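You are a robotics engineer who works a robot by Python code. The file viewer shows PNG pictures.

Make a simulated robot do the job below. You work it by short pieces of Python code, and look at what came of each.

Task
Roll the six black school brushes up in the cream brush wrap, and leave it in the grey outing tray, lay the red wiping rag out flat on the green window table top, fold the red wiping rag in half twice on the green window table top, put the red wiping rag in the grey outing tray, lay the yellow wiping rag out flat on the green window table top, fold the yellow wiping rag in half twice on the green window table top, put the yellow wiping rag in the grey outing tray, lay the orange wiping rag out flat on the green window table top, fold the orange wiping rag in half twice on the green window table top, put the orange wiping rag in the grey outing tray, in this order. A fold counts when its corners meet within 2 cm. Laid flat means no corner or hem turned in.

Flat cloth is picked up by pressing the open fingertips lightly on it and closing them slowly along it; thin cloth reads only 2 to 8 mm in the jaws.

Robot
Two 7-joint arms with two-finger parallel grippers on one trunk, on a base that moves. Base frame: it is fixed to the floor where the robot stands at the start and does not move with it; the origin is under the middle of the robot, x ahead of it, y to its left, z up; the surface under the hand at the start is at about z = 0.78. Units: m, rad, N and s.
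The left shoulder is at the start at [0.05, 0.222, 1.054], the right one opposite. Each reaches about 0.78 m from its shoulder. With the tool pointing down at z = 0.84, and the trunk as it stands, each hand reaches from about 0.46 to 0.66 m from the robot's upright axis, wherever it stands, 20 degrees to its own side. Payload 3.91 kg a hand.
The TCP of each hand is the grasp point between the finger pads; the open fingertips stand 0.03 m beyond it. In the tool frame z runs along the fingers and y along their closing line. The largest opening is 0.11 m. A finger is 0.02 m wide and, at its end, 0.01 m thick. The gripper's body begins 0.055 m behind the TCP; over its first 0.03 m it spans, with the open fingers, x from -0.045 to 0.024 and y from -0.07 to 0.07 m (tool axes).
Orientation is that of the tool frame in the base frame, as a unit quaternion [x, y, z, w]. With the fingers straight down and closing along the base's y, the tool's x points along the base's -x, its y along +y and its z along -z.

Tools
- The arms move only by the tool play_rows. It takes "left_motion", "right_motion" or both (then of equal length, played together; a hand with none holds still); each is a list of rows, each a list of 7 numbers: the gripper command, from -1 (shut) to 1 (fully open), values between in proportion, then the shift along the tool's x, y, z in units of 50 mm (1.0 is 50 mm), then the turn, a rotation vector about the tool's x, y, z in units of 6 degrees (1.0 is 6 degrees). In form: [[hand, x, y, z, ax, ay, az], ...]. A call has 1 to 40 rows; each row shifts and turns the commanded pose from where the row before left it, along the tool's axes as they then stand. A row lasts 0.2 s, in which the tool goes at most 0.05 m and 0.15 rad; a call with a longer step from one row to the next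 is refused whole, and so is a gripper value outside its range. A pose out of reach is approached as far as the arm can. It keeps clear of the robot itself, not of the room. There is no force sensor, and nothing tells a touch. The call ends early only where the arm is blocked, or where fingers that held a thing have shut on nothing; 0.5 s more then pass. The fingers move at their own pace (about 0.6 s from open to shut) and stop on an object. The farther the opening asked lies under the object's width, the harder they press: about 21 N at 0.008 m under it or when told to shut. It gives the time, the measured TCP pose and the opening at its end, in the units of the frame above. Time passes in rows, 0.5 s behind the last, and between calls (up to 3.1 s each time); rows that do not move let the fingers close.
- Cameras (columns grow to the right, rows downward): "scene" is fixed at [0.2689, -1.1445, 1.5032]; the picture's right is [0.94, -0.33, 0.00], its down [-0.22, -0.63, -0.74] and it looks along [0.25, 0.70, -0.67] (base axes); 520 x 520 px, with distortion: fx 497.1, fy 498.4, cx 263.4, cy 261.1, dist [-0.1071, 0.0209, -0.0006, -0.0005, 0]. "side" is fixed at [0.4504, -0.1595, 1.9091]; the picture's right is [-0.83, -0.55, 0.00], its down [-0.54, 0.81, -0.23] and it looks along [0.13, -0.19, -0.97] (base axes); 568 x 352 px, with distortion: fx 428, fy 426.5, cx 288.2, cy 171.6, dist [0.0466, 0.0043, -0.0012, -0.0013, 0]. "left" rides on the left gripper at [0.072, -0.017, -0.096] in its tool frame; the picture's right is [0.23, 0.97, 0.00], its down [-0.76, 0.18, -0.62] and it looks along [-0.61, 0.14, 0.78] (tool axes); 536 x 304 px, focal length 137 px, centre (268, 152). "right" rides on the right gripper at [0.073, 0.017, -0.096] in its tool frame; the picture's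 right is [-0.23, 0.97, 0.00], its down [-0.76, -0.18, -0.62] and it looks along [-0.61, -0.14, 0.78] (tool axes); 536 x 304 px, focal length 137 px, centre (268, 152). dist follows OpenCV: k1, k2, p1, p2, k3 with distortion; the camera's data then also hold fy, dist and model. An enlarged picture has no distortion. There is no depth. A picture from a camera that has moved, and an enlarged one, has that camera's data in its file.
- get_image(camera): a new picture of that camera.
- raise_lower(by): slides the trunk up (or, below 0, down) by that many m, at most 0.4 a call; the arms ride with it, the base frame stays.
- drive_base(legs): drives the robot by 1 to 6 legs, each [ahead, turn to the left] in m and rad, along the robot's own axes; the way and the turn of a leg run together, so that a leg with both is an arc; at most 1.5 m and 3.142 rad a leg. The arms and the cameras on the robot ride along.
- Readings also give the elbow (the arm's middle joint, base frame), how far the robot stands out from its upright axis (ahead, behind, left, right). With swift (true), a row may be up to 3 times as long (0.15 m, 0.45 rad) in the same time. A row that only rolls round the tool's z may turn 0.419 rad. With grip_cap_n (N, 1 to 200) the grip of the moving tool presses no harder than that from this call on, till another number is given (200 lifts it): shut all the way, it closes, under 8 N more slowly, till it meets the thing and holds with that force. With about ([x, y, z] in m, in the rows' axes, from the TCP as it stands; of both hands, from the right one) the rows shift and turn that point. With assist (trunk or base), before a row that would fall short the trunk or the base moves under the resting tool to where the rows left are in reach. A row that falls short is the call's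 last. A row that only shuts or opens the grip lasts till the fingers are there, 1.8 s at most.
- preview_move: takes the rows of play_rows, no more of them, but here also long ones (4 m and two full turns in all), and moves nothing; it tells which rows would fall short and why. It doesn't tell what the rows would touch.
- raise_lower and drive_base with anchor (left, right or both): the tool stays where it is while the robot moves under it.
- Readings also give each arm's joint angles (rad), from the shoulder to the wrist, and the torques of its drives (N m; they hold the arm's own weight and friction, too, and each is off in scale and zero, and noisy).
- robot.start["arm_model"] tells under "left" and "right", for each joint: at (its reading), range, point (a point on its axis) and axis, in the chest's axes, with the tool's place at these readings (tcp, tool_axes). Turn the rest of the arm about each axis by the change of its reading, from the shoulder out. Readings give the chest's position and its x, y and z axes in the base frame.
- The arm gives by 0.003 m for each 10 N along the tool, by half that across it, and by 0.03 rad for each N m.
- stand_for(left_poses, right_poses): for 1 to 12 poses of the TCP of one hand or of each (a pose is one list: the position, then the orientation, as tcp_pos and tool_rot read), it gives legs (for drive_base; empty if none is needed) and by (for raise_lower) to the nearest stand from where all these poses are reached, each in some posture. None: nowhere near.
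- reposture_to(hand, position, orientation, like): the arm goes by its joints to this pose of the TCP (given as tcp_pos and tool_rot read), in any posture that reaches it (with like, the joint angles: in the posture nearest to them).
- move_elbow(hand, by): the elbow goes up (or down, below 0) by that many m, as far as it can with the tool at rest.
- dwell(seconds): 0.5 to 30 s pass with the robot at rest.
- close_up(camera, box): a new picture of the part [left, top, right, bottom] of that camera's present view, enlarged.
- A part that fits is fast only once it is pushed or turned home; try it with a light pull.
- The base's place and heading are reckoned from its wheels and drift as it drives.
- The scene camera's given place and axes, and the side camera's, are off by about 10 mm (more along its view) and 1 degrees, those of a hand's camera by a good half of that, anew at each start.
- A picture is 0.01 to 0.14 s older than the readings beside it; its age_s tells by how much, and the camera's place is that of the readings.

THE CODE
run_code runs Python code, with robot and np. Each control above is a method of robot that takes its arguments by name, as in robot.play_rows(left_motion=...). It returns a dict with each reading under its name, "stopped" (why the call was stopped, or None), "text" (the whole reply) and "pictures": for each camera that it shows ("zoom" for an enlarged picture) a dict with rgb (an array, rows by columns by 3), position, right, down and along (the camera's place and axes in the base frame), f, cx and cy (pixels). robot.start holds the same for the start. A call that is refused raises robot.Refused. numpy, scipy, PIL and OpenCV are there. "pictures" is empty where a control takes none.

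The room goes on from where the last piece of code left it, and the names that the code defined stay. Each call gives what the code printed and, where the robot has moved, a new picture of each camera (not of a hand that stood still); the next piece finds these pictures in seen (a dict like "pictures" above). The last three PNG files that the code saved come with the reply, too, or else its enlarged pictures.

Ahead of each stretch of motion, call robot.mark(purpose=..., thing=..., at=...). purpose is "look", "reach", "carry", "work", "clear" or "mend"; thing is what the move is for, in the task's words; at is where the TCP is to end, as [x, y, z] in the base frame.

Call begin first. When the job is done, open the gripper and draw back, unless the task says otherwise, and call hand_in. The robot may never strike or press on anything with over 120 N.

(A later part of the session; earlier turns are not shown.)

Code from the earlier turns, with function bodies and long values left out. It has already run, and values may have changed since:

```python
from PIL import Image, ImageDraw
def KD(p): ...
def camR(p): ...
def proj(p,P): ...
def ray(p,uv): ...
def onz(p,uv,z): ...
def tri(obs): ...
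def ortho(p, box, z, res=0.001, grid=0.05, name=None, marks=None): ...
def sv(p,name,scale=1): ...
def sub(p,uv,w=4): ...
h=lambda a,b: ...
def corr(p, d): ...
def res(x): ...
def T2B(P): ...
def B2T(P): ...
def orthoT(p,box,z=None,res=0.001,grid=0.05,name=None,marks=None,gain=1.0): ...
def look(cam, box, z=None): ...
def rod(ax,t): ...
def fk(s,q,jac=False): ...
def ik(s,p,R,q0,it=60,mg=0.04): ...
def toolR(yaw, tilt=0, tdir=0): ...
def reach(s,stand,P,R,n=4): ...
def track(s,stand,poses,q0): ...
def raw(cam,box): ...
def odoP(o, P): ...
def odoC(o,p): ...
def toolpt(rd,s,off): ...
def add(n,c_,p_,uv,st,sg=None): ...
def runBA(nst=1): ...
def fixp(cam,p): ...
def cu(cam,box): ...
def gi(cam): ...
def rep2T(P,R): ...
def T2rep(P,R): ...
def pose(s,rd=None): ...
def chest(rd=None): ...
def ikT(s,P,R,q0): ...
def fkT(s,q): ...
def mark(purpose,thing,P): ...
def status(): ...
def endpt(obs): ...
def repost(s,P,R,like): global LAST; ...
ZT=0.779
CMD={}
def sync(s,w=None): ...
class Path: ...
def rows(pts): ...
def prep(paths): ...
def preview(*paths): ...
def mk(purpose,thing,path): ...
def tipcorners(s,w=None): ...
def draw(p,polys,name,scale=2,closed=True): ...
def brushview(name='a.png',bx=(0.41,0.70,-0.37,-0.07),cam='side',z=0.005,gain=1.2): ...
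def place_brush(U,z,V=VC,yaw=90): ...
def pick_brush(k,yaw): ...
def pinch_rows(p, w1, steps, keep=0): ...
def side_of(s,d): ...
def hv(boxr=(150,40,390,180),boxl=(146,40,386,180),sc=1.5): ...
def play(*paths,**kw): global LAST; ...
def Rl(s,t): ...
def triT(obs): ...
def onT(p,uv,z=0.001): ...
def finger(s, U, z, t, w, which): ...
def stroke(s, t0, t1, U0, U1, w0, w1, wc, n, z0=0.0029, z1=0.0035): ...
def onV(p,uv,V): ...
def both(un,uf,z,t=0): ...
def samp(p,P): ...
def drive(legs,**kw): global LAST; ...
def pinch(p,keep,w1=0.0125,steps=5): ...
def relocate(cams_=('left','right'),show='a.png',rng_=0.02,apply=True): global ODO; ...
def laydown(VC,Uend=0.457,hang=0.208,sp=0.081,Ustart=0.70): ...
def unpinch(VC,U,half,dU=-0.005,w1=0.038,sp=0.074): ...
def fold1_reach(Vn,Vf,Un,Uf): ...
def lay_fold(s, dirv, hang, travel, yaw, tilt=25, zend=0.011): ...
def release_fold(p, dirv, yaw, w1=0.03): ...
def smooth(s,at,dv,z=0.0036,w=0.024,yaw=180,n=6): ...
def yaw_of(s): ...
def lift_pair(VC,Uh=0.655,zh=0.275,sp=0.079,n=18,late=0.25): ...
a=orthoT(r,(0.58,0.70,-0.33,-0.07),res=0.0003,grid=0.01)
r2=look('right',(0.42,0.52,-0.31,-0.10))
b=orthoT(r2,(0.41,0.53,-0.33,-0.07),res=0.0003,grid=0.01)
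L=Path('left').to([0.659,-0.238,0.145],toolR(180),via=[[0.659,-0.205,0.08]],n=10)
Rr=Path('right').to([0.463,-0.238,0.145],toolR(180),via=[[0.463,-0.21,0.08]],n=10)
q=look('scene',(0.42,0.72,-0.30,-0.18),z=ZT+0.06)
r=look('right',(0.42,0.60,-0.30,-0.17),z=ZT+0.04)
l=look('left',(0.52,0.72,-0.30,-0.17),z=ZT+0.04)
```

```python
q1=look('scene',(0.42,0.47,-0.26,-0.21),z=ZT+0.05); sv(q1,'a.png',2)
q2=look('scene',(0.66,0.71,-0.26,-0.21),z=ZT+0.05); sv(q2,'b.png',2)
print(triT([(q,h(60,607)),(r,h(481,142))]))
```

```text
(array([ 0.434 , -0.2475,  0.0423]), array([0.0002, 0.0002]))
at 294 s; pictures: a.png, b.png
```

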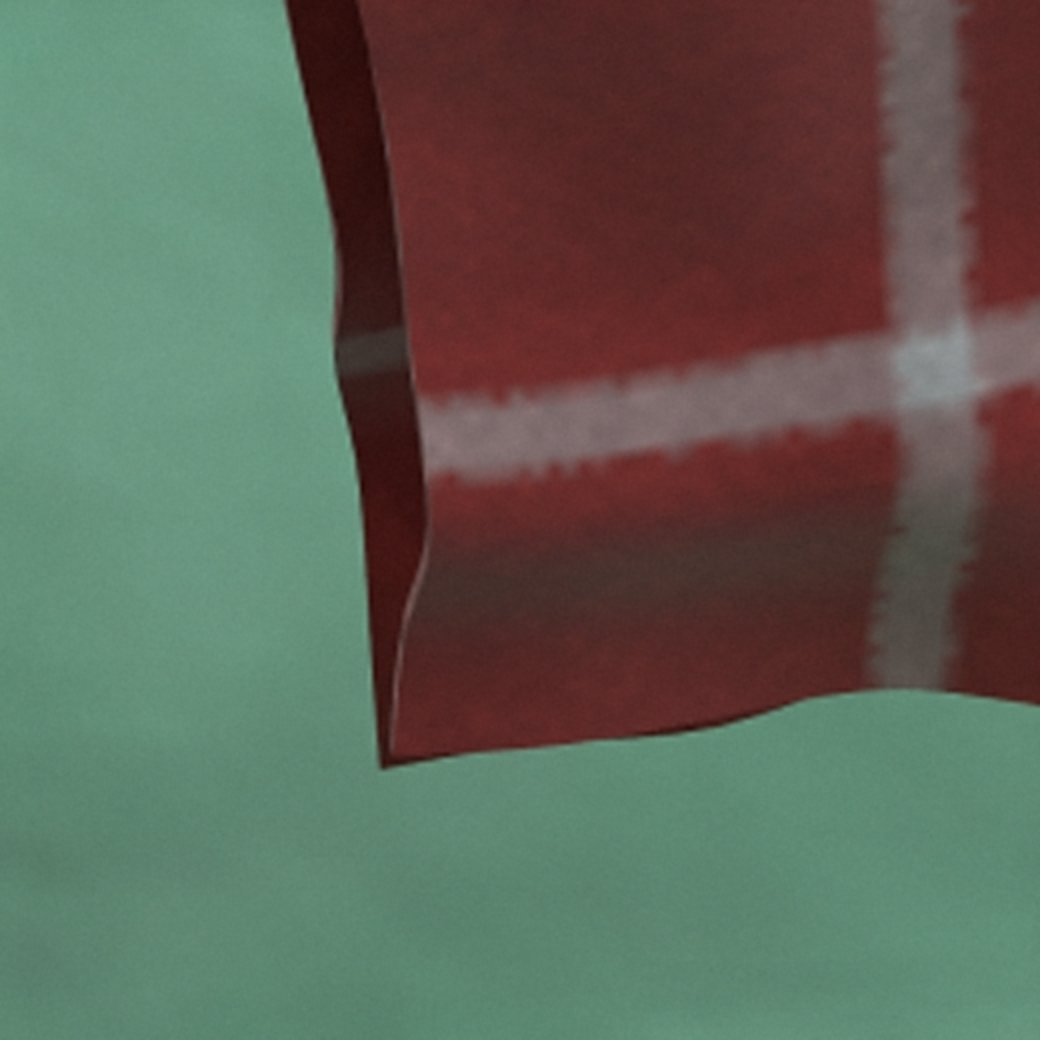

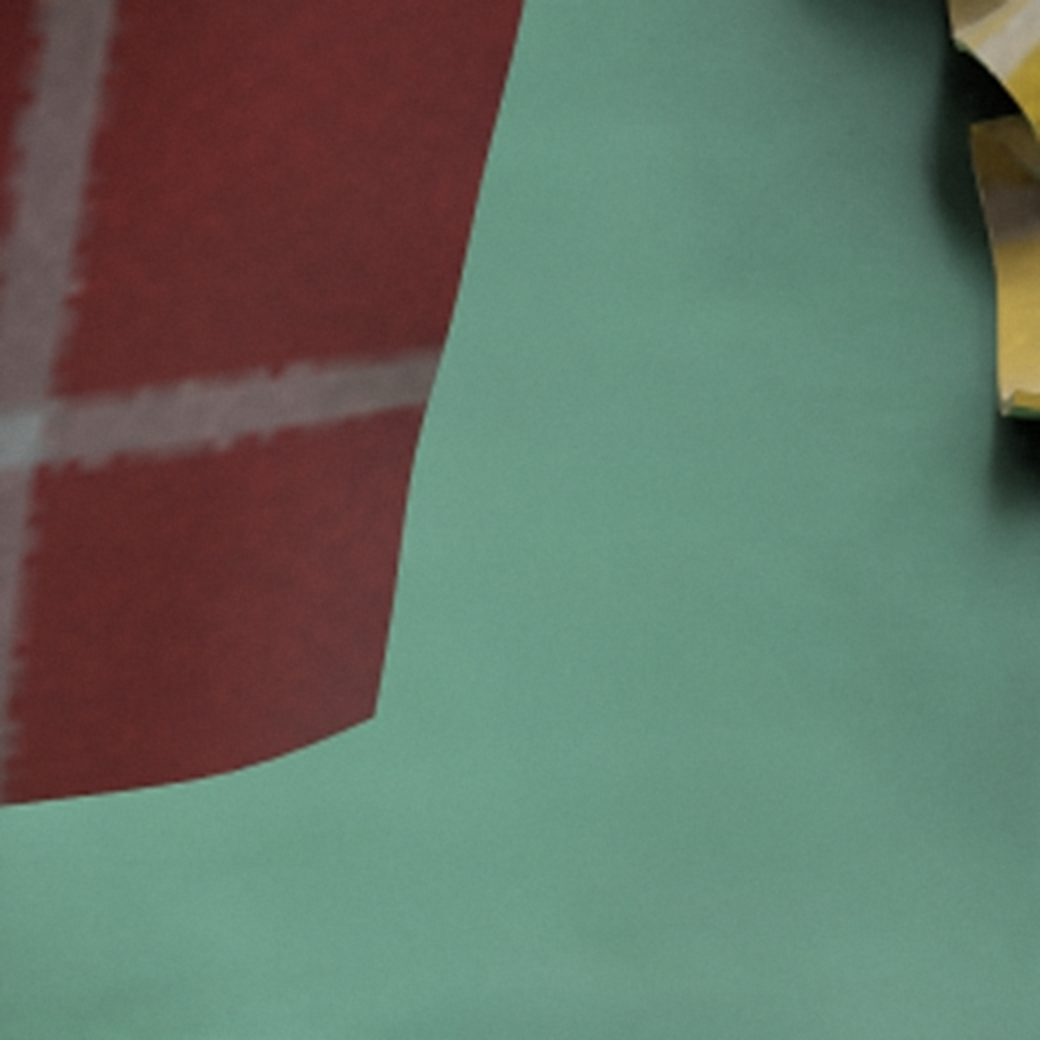

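```python
print('front',triT([(q1,h(391,752)),(r,h(481,142))]))
print('back',triT([(q1,h(381,769)),(r,h(513,119))]))
```

```text
front (array([ 0.4346, -0.2476,  0.0407]), array([0., 0.]))
back (array([ 0.4327, -0.2384,  0.0316]), array([0.0001, 0.0001]))
at 294 s; pictures: none, as the robot has not moved
```

```python
def lay_fold(s,dirv,hang,travel,yaw,tilt=25,zend=0.011,n0=2):
    # lay a hanging fold down along dirv (unit vector in the table plane); the fingers lean back toward the hems
    P0=CMD[s][0]; d=np.array([*dirv,0.]); B=np.array([P0[0],P0[1],0.]); tdir=np.degrees(np.arctan2(-d[1],-d[0]))
    p=Path(s).to(B+d*0.006+[0,0,hang+0.001],n=n0,ease=False)
    p.to(B+d*travel+[0,0,zend],toolR(yaw,tilt,tdir),via=[B+d*0.045+[0,0,hang-0.018],B+d*(travel-0.02)+[0,0,0.03]],n=11,ease=False,rt=(0.15,1))
    return p
L=lay_fold('left',(0,1),0.112,0.124,180,n0=3); Rr=lay_fold('right',(0,1),0.112,0.124,180,n0=3)
r_=preview(L,Rr)
if 'every row' in r_['text']:
    mk('work','red wiping rag',Rr); play(L,Rr)
    q=look('scene',(0.42,0.72,-0.27,-0.09)); sv(q,'a.png',2)
```

```text
14 rows: every row is in reach
left tip [ 0.6593 -0.1132  0.012 ] err mm [0.3 0.8 1. ] rot err [ 0.1 -0.   0.2] w 0.0022 q [ 1.57  0.62 -1.76  1.46  1.91 -1.07  0.72] tq [13.37, -0.2, 5.55, -0.05]
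right tip [ 0.4643 -0.1136  0.0104] err mm [ 1.3  0.4 -0.6] rot err [ 0.1  0.1 -0.2] w 0.0022 q [ 1.73 -0.4  -1.93  1.32  1.87 -1.64  1.65] tq [11.47, 2.19, 5.46, -0.62]
at 297 s; pictures: scene, right, left, side, a.png
```

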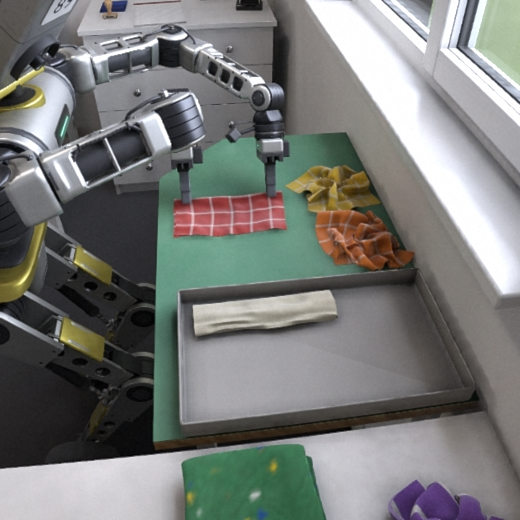

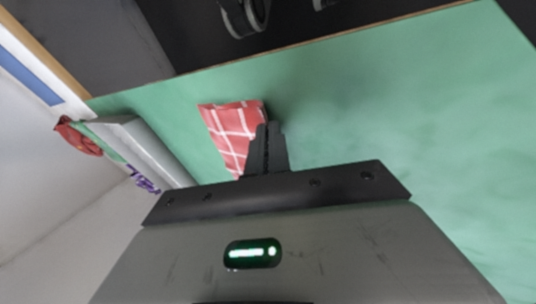

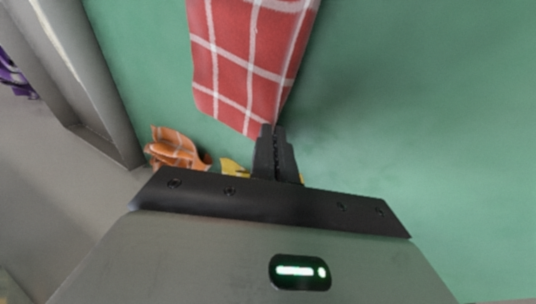

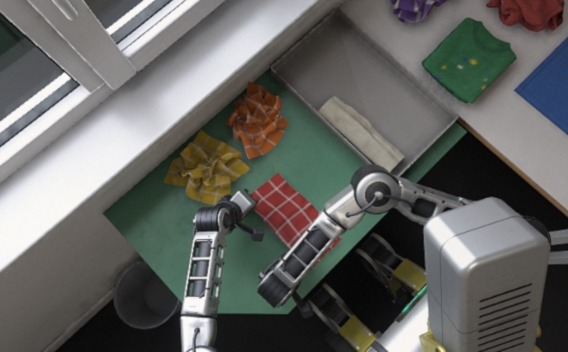

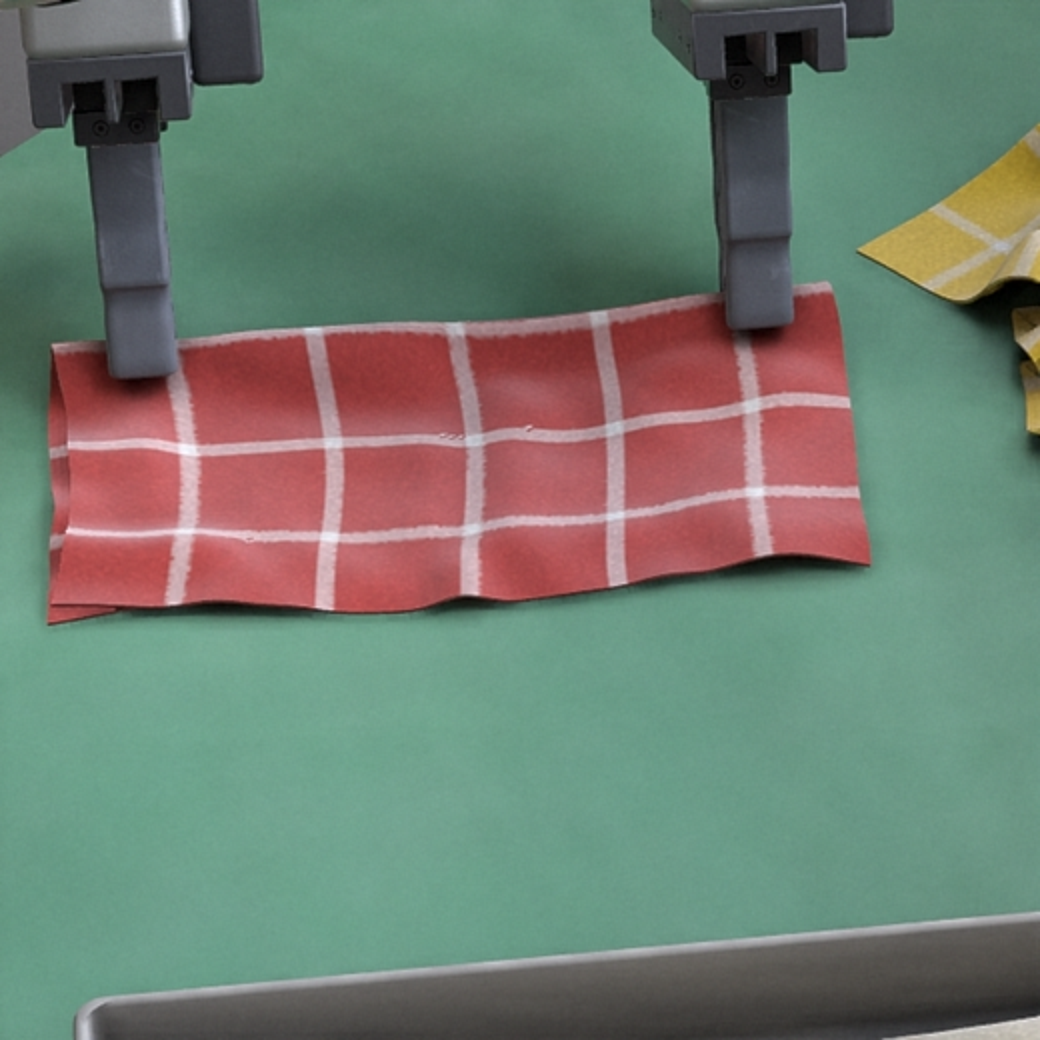

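```python
L=release_fold(Path('left'),(0,1),180); Rr=release_fold(Path('right'),(0,1),180)
P=L.end[0]; L.to([0.65,0.04,0.08],toolR(180),0.04,via=[P+[0,0.012,0.06]],n=8)
P=Rr.end[0]; Rr.to(P+[0,0.008,0.04],toolR(185),n=3,ease=False).to([0.558,-0.162,0.04],toolR(270),0.075,via=[[0.50,-0.12,0.065]],n=12)
r_=preview(L,Rr)
if 'every row' in r_['text']:
    mk('reach','red wiping rag',Rr); play(L,Rr)
    q=look('scene',(0.42,0.72,-0.27,-0.09)); sv(q,'a.png',2)
    r=look('right',(0.42,0.70,-0.25,-0.09)); orthoT(r,(0.41,0.71,-0.26,-0.06),z=ZT+0.003,res=0.0003,grid=0.02,name='b.png')
    d=look('side',(0.42,0.70,-0.25,-0.09)); orthoT(d,(0.41,0.71,-0.26,-0.06),z=ZT+0.003,res=0.0003,grid=0.02,name='c.png')
```

```text
18 rows: every row is in reach
left tip [0.6505 0.0409 0.081 ] err mm [0.5 0.9 1. ] rot err [-0.1 -0.   0.1] w 0.0397 q [ 1.87  0.77 -1.92  1.53  1.8  -1.45  0.7 ] tq [12.09, -1.44, 5.64, -1.13]
right tip [ 0.5591 -0.1621  0.0393] err mm [ 1.1 -0.1 -0.7] rot err [-0.1 -0.2 -0. ] w 0.0753 q [ 1.68  0.12 -1.73  1.57  1.68 -1.43 -0.13] tq [13.78, 0.59, 6.19, 0.0]
at 301 s; pictures: scene, right, left, side, a.png, b.png, c.png
```

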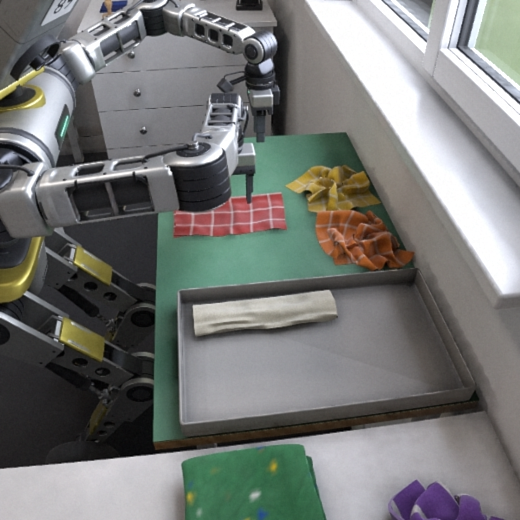

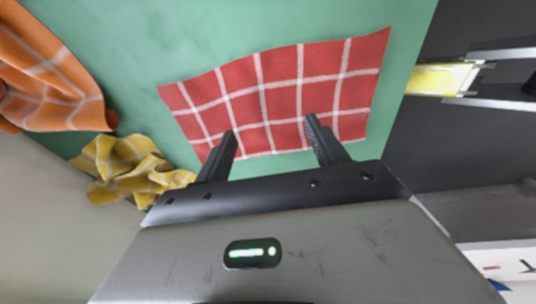

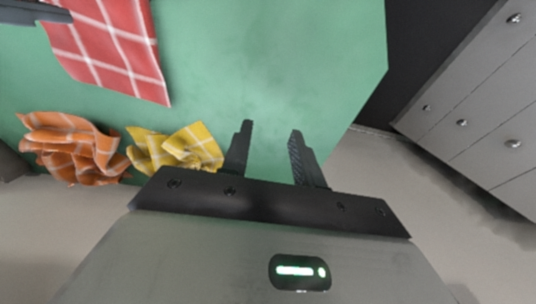

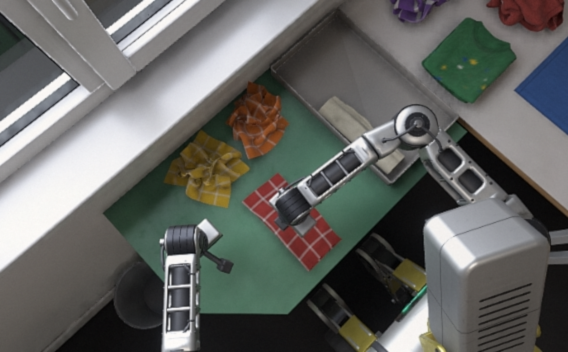

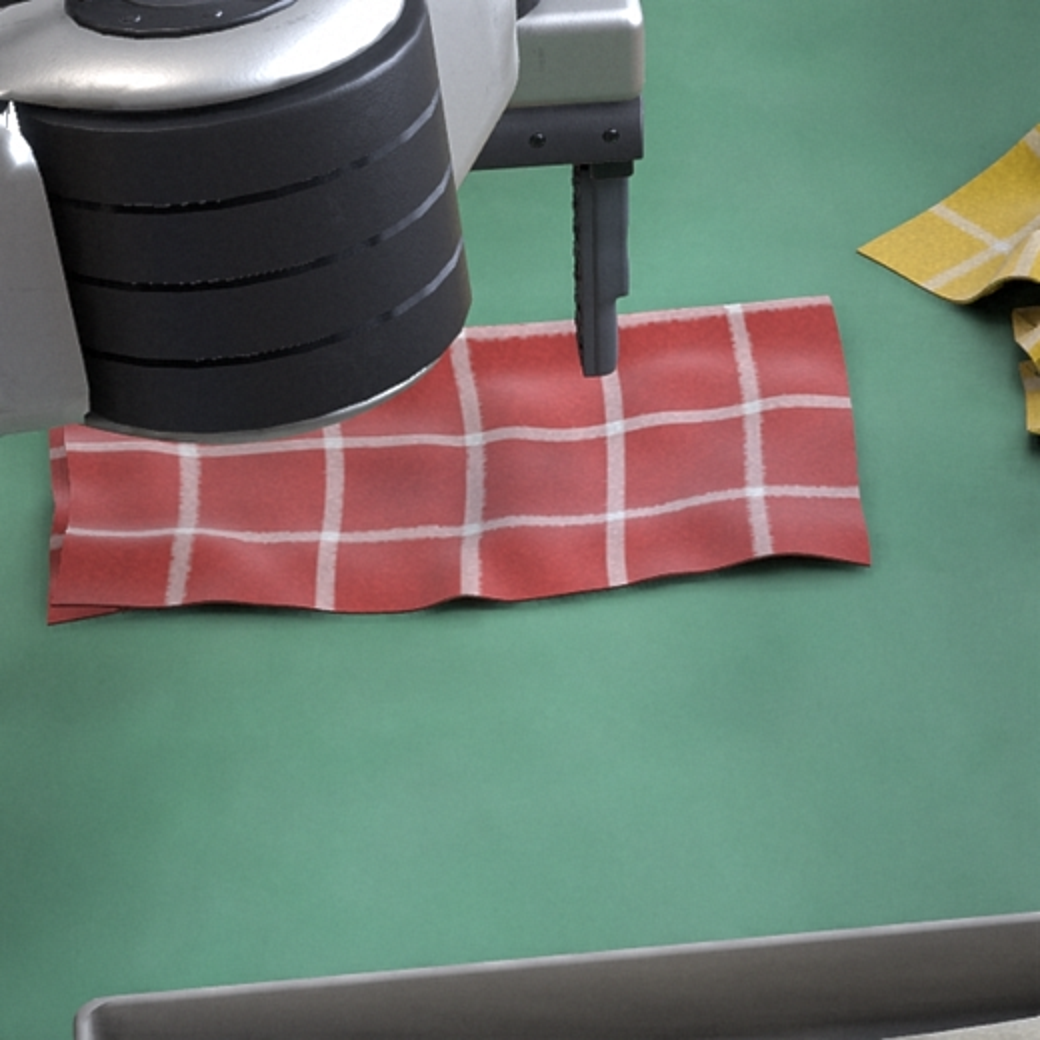

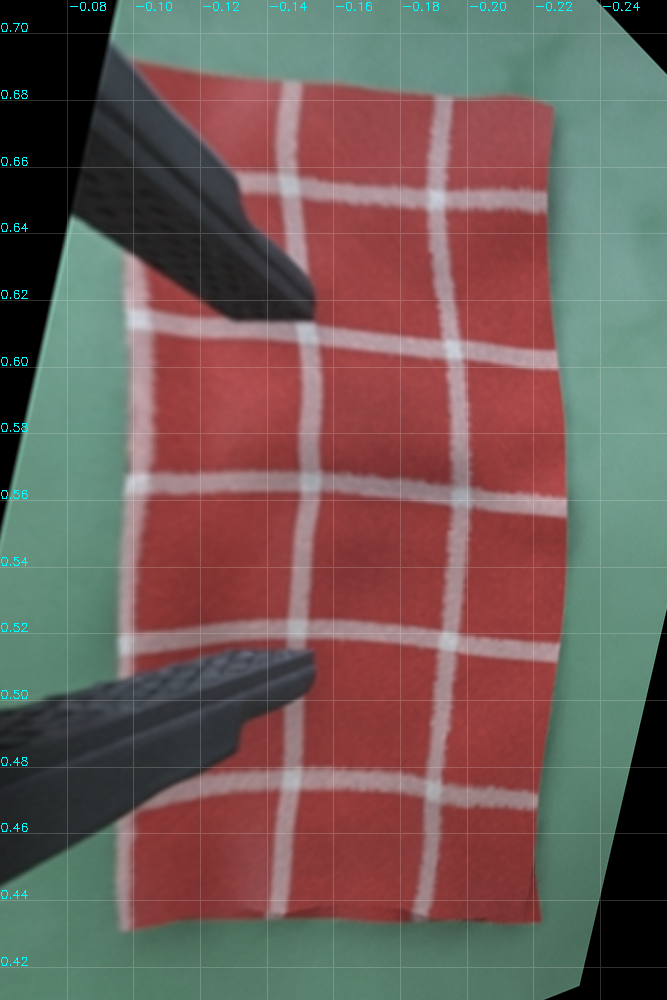

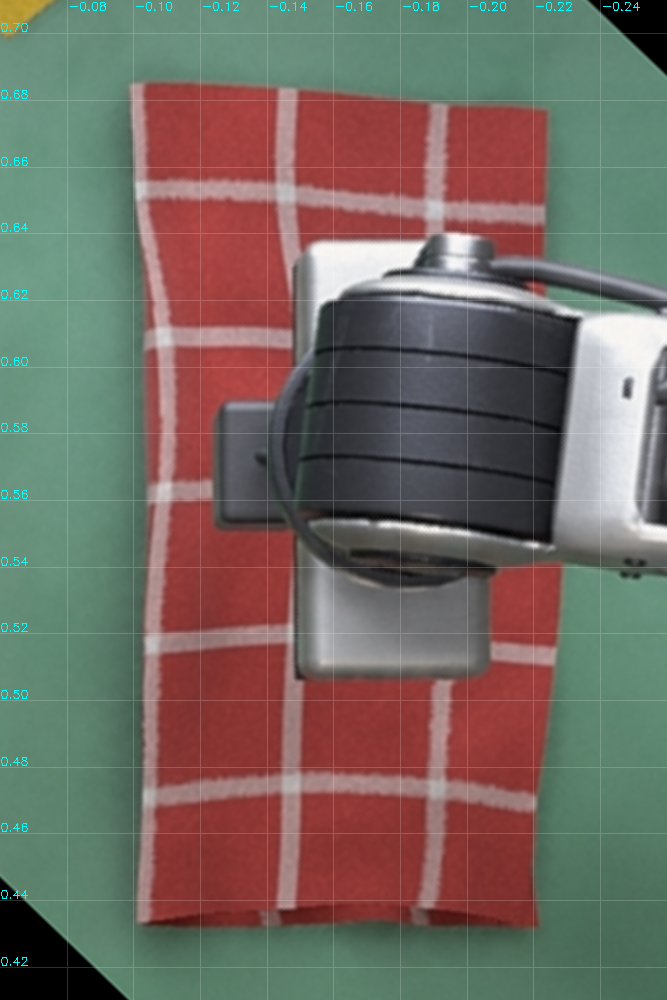

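```python
Q=np.array([0.5565,-0.163,0.0015])
p=Path('right').to(Q+[0,0,0.008],toolR(270),0.075,n=3).to(Q,n=2).wait(1)
pinch(p,0,w1=0.0135,steps=9)
mk('reach','red wiping rag',p); play(p)
q=look('scene',(0.44,0.68,-0.25,-0.09)); sv(q,'a.png',2)
r=look('right',(0.45,0.67,-0.25,-0.09)); sv(r,'b.png',2)
l=look('left',(0.45,0.67,-0.22,-0.08)); sv(l,'c.png',2)
```

```text
right tip [ 0.5579 -0.1626  0.0032] err mm [1.4 0.4 1.7] rot err [ 0.1  0.1 -0.1] w 0.0071 q [ 1.63  0.12 -1.79  1.56  1.63 -1.36 -0.13] tq [11.71, 0.64, 4.55, 0.15]
at 310 s; pictures: scene, right, side, a.png, b.png, c.png
```

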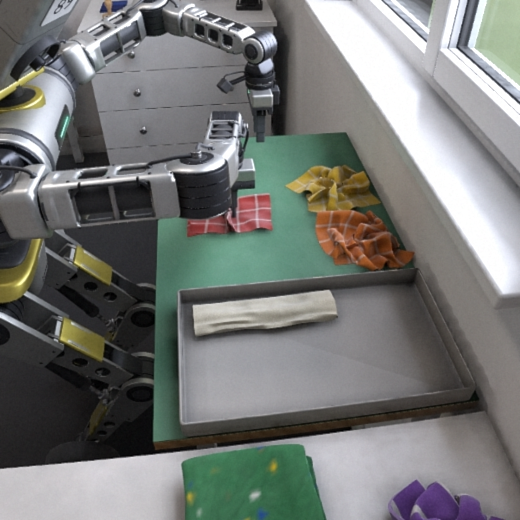

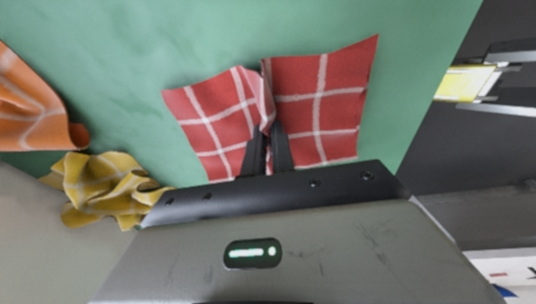

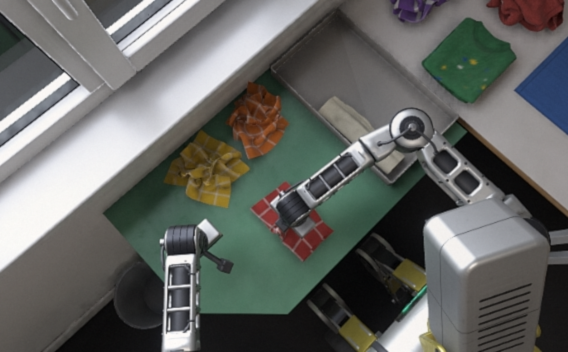

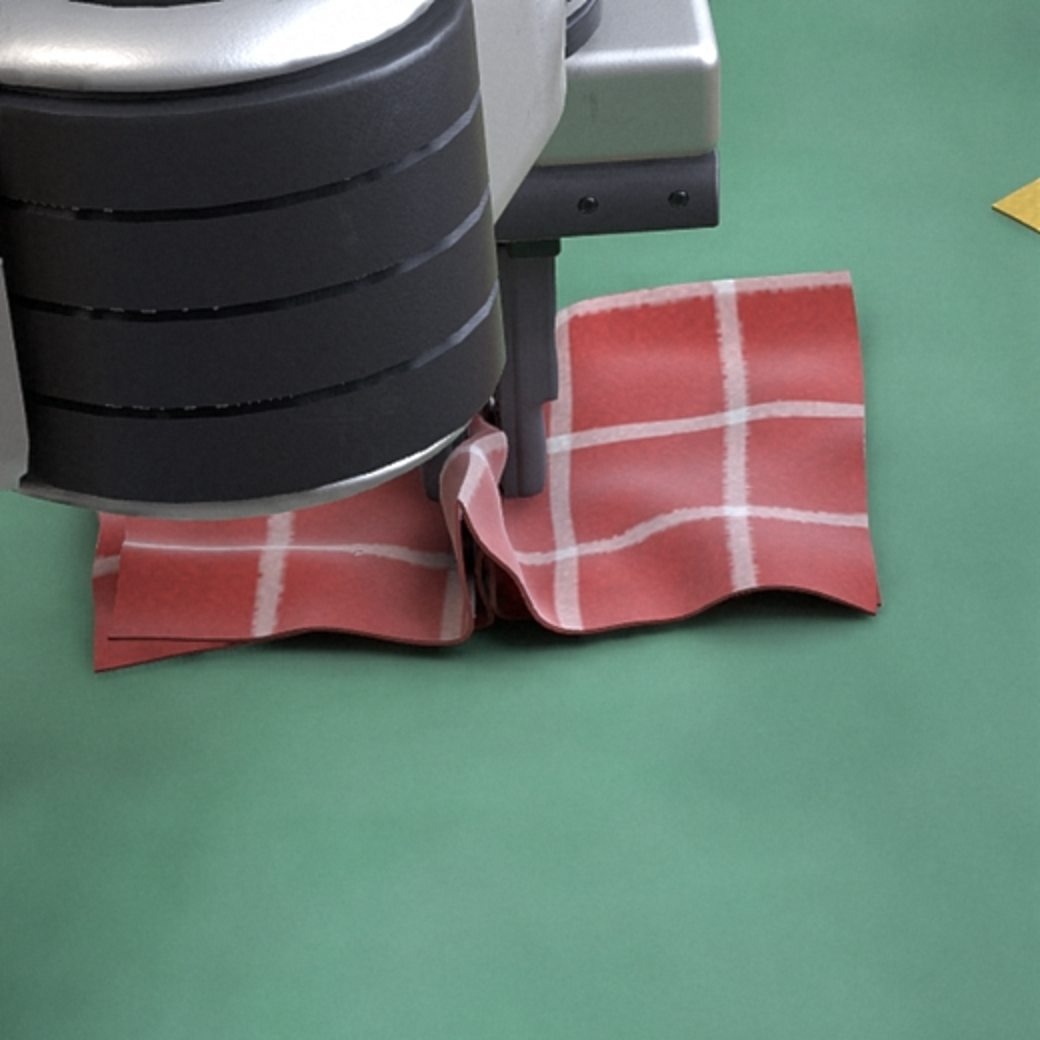

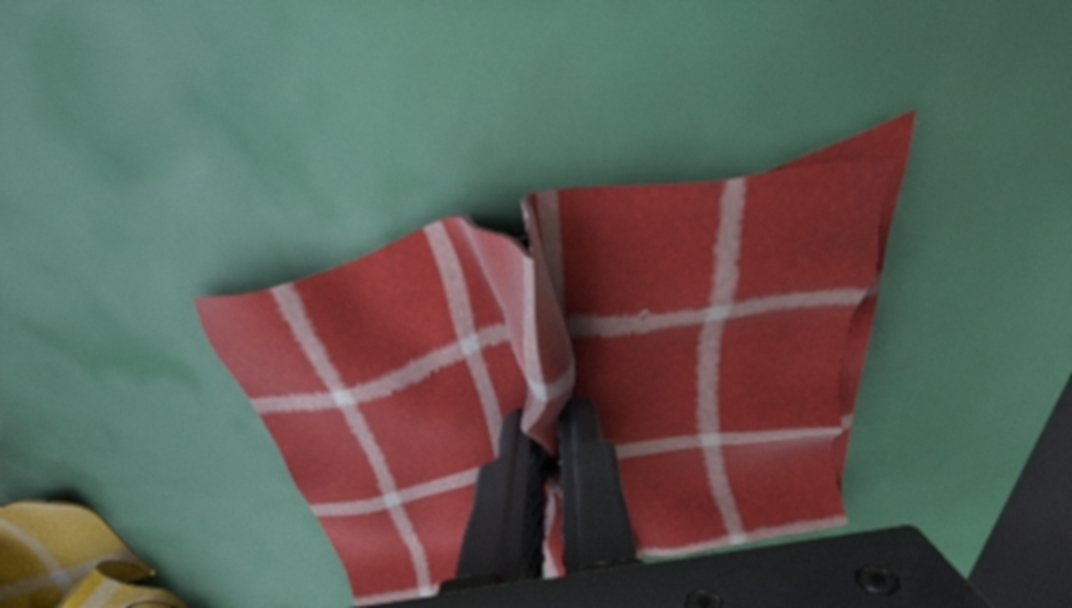

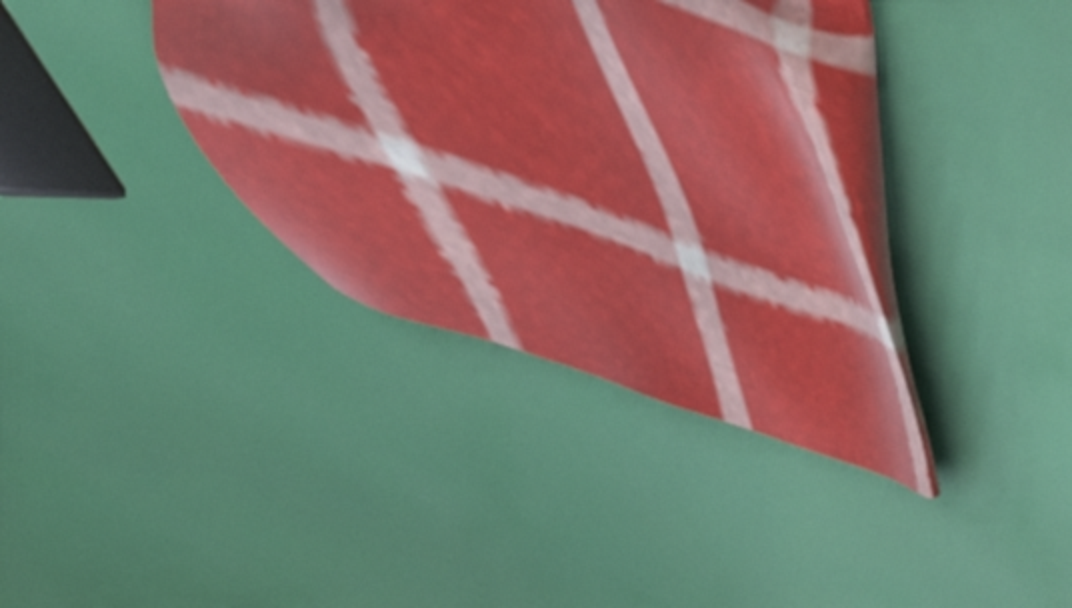

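```python
for n,uv,z in (('Bn',(94,671),0.001),('Tn',(107,637),0.004),('Tf',(876,615),0.003),('Bf',(881,603),0.001),('Ff',(848,271),0.008)): print(n,onT(q,h(*uv),z))
orthoT(r,(0.44,0.68,-0.26,-0.06),z=ZT+0.003,res=0.0003,grid=0.02,name='c.png')
p=Path('right').to([0.558,-0.163,0.04],n=6)
mk('work','red wiping rag',p); play(p)
q=look('scene',(0.44,0.68,-0.25,-0.09),z=ZT+0.02); sv(q,'a.png',2)
r=look('right',(0.45,0.67,-0.25,-0.09)); sv(r,'b.png',2)
```

```text
Bn [ 0.4618 -0.2222  0.001 ]
Tn [ 0.4653 -0.2138  0.004 ]
Tf [ 0.6455 -0.2264  0.003 ]
Bf [ 0.6477 -0.2199  0.001 ]
Ff [ 0.6567 -0.0965  0.008 ]
right tip [ 0.5594 -0.163   0.0396] err mm [ 1.4  0.  -0.4] rot err [-0.1  0.2 -0.1] w 0.0071 q [ 1.68  0.12 -1.73  1.57  1.69 -1.43 -0.13] tq [13.9, 0.84, 6.71, 0.02]
at 312 s; pictures: scene, right, side, c.png, a.png, b.png
```

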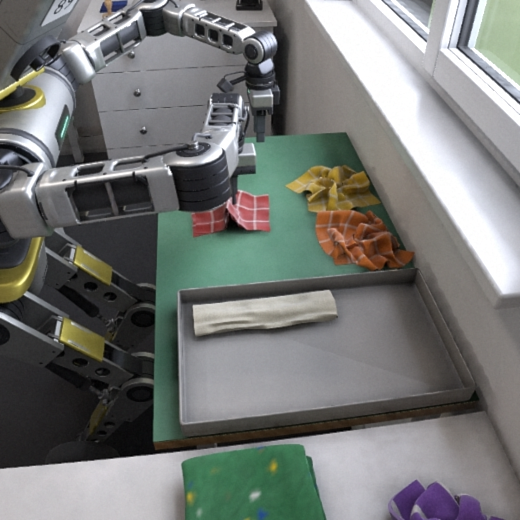

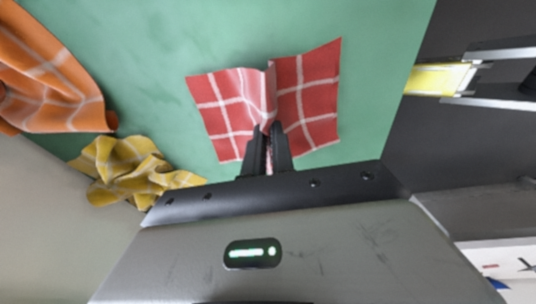

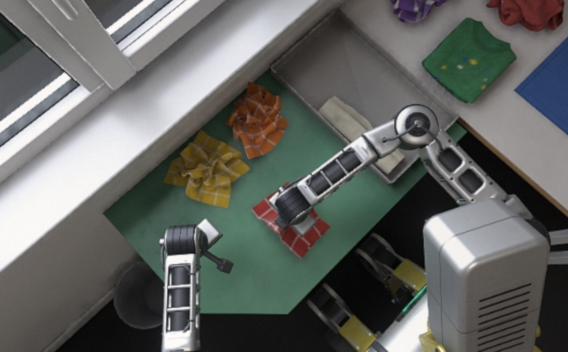

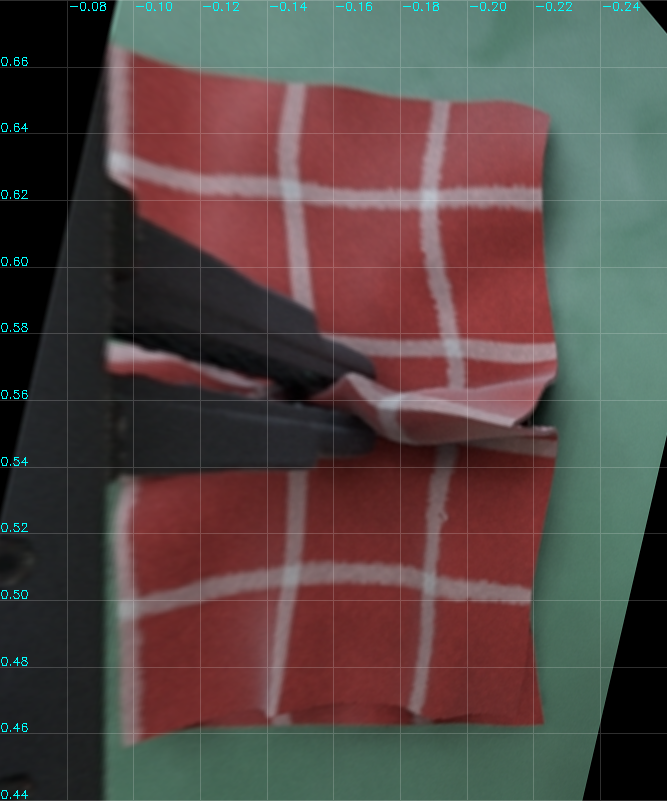

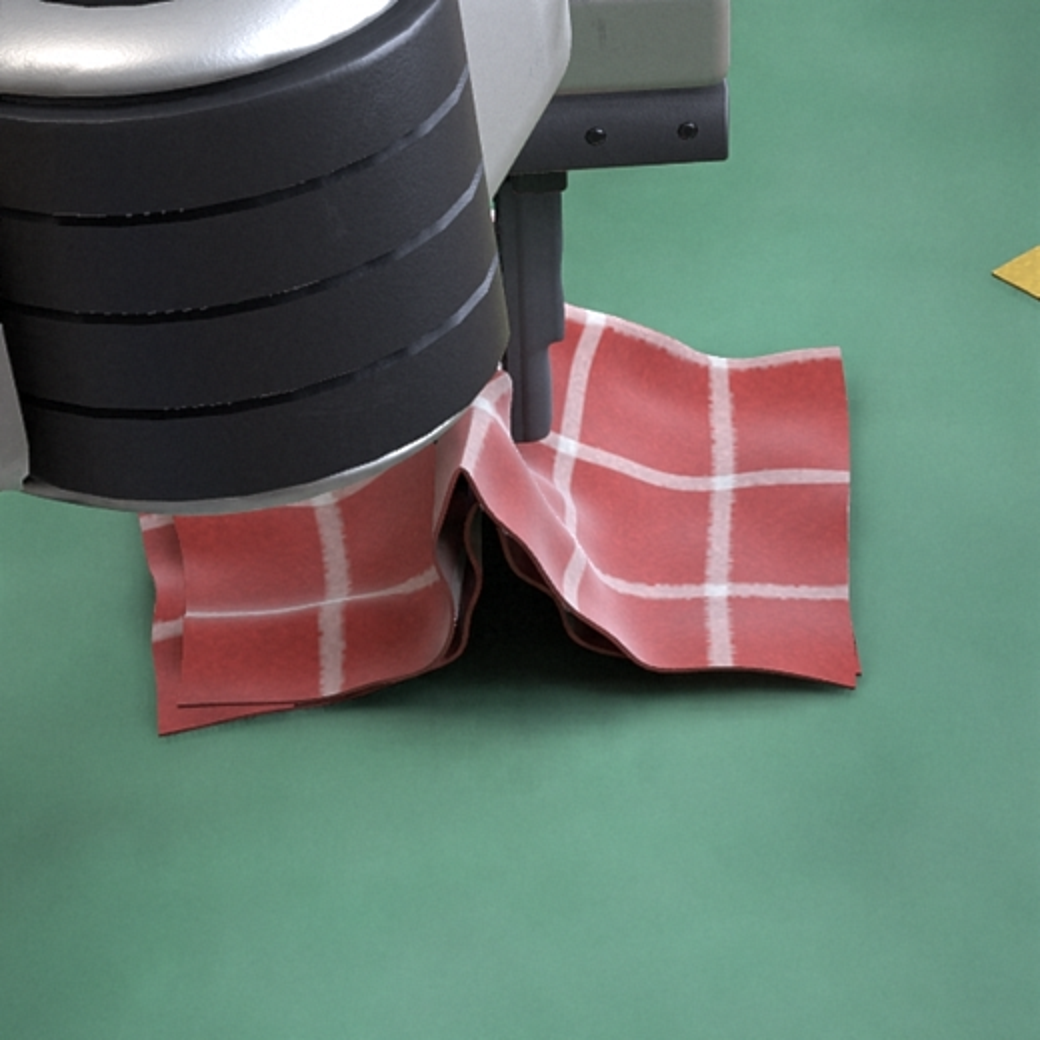

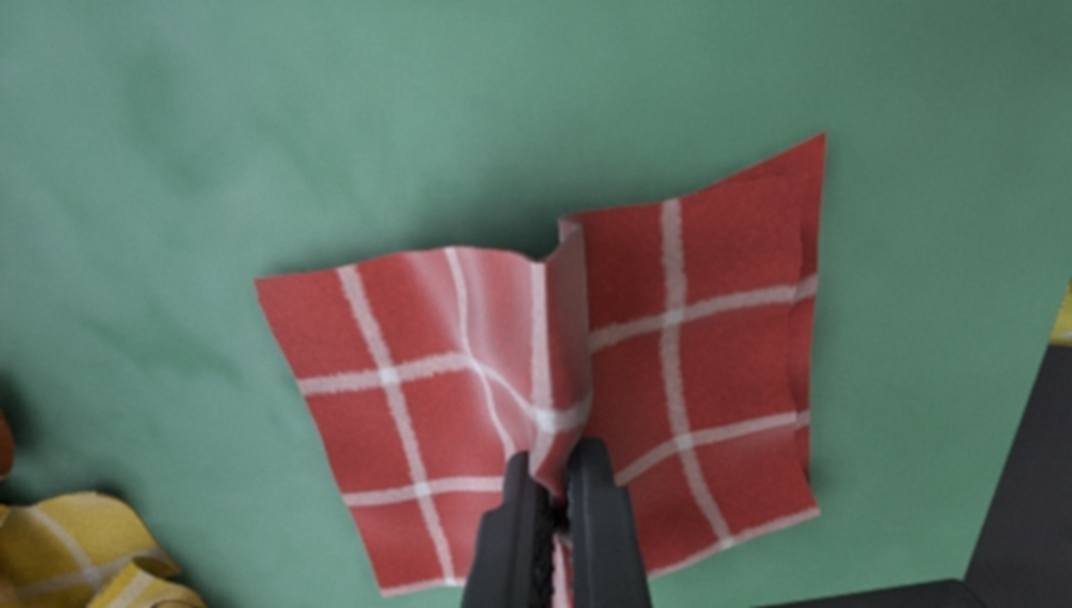

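```python
p=Path('right').to([0.615,-0.163,0.125],via=[[0.565,-0.163,0.10]],n=8)
mk('work','red wiping rag',p); play(p)
q=look('scene',(0.53,0.70,-0.24,-0.12),z=ZT+0.07); sv(q,'a.png',2)
r=look('right',(0.55,0.68,-0.25,-0.09),z=ZT+0.07); sv(r,'b.png',2)
l=look('left',(0.55,0.68,-0.24,-0.08),z=ZT+0.05); sv(l,'c.png',2)
```

```text
right tip [ 0.6162 -0.1632  0.1242] err mm [ 1.2 -0.2 -0.8] rot err [-0.1 -0.1 -0.1] w 0.0071 q [ 1.8   0.07 -1.64  1.28  1.8  -1.59 -0.36] tq [14.73, 1.49, 5.82, -0.43]
at 314 s; pictures: scene, right, side, a.png, b.png, c.png
```

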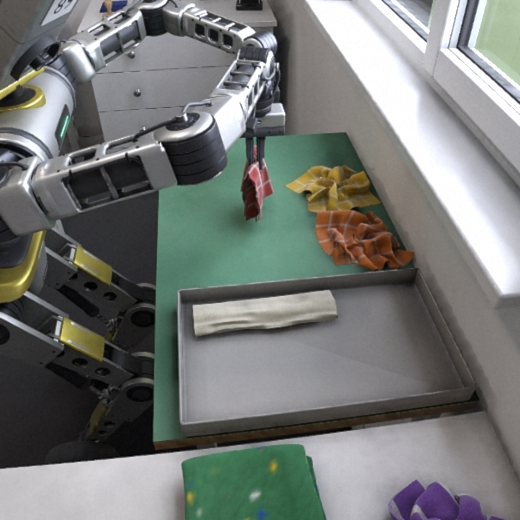

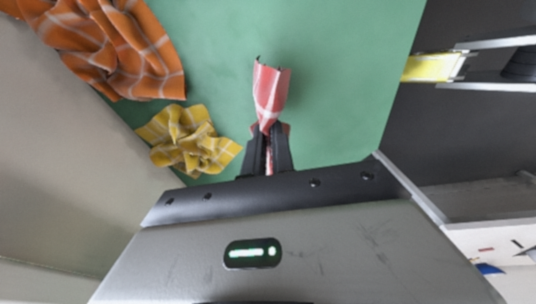

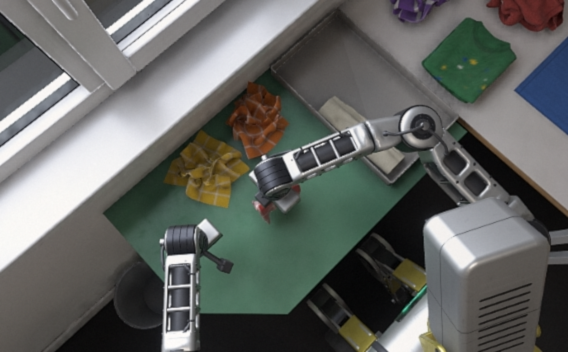

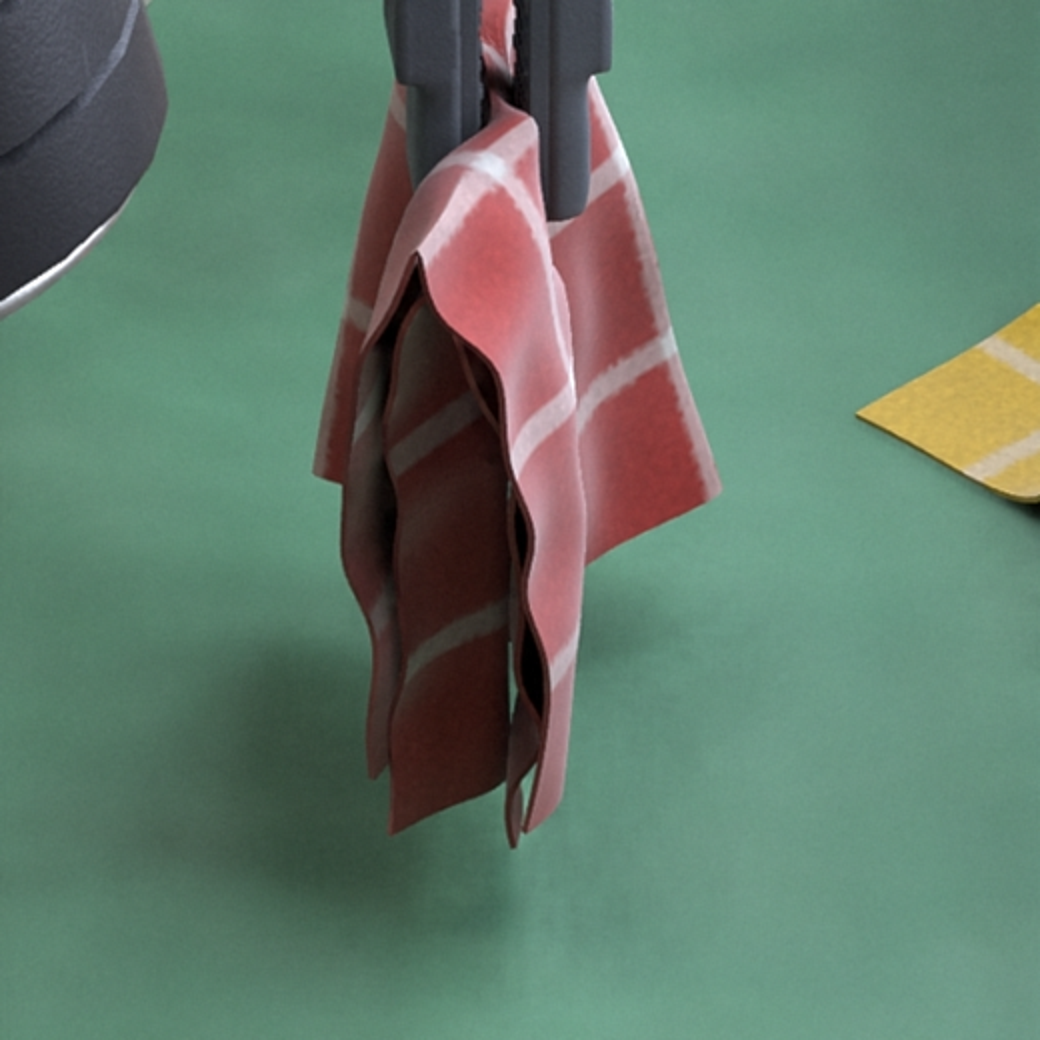

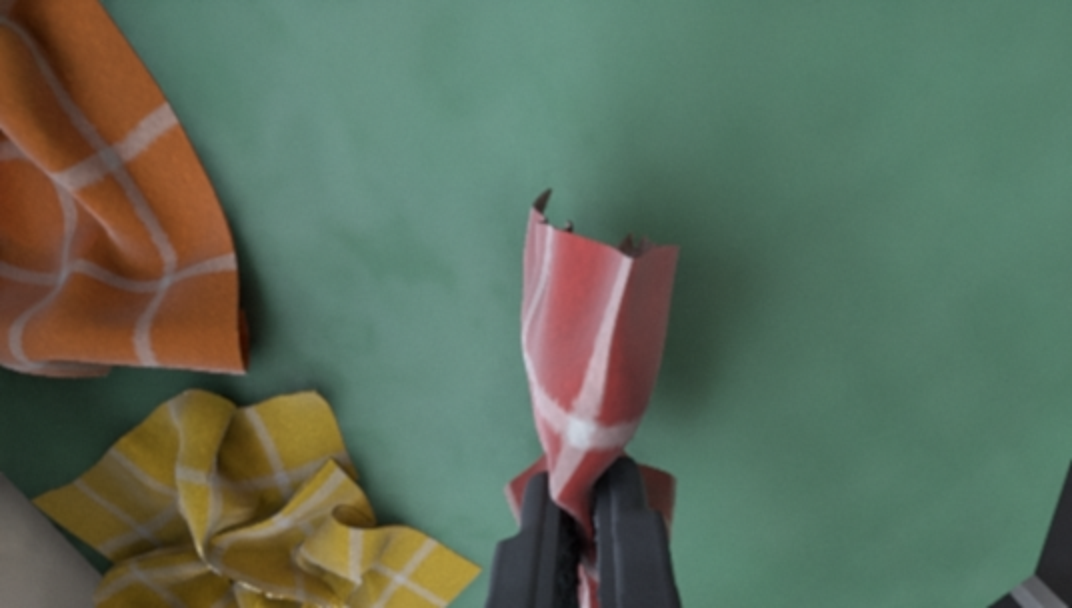

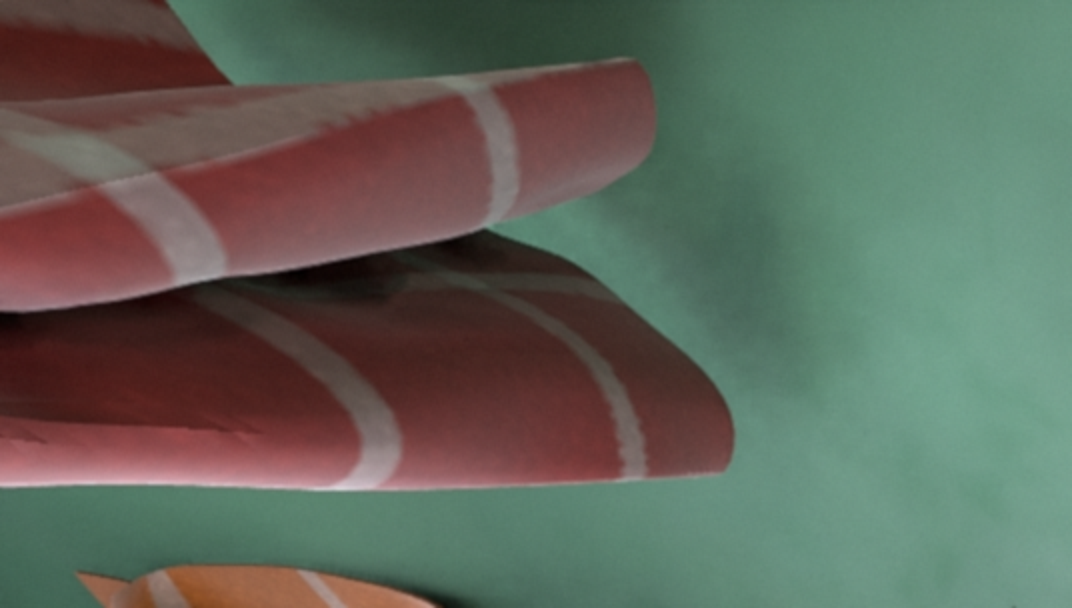

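```python
print('Tf',triT([(q,h(527,833)),(r,h(551,189))]))
print('Bf',triT([(q,h(514,849)),(r,h(569,221))]))
print('Bn',triT([(q,h(391,834)),(r,h(630,236))]))
print('Tn',triT([(q,h(375,778)),(r,h(645,238))]))
print('Fn',triT([(q,h(313,474)),(l,h(635,58))]), triT([(q,h(313,474)),(r,h(676,478))]))
print('Ff',triT([(q,h(720,490)),(l,h(725,472))]), triT([(q,h(720,490)),(r,h(505,488))]))
```

```text
Tf (array([ 0.6143, -0.2265,  0.0334]), array([0.0007, 0.0007]))
Bf (array([ 0.6123, -0.2157,  0.0211]), array([0.0002, 0.0002]))
Bn (array([ 0.5917, -0.2061,  0.0188]), array([0.0002, 0.0002]))
Tn (array([ 0.5881, -0.2062,  0.0321]), array([0.0007, 0.0007]))
Fn (array([ 0.587 , -0.1117,  0.0308]), array([0.0003, 0.0003])) (array([ 0.5876, -0.1129,  0.0314]), array([0.001, 0.001]))
Ff (array([ 0.6636, -0.1209,  0.0272]), array([0.0003, 0.0003])) (array([ 0.6634, -0.1246,  0.03  ]), array([0.0007, 0.0007]))
at 314 s; pictures: none, as the robot has not moved
```

```python
p=lay_fold('right',(-1,0),0.102,0.128,270,zend=0.012,n0=2)
r_=preview(p)
if 'every row' in r_['text']:
    mk('work','red wiping rag',p); play(p)
    q=look('scene',(0.45,0.65,-0.25,-0.08),z=ZT+0.01); sv(q,'a.png',2)
    r=look('right',(0.45,0.63,-0.25,-0.09)); sv(r,'b.png',2)
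    d=look('side',(0.44,0.65,-0.26,-0.07)); orthoT(d,(0.44,0.65,-0.26,-0.07),z=ZT+0.005,res=0.00025,grid=0.02,name='c.png')
```

```text
13 rows: every row is in reach
right tip [ 0.4879 -0.1623  0.0109] err mm [ 0.9  0.7 -1.1] rot err [ 0.2  0.1 -0.3] w 0.0068 q [ 1.76  0.   -1.92  2.08  1.19 -1.4   0.59] tq [10.26, 0.97, 5.29, -0.13]
at 318 s; pictures: scene, right, side, a.png, b.png, c.png
```

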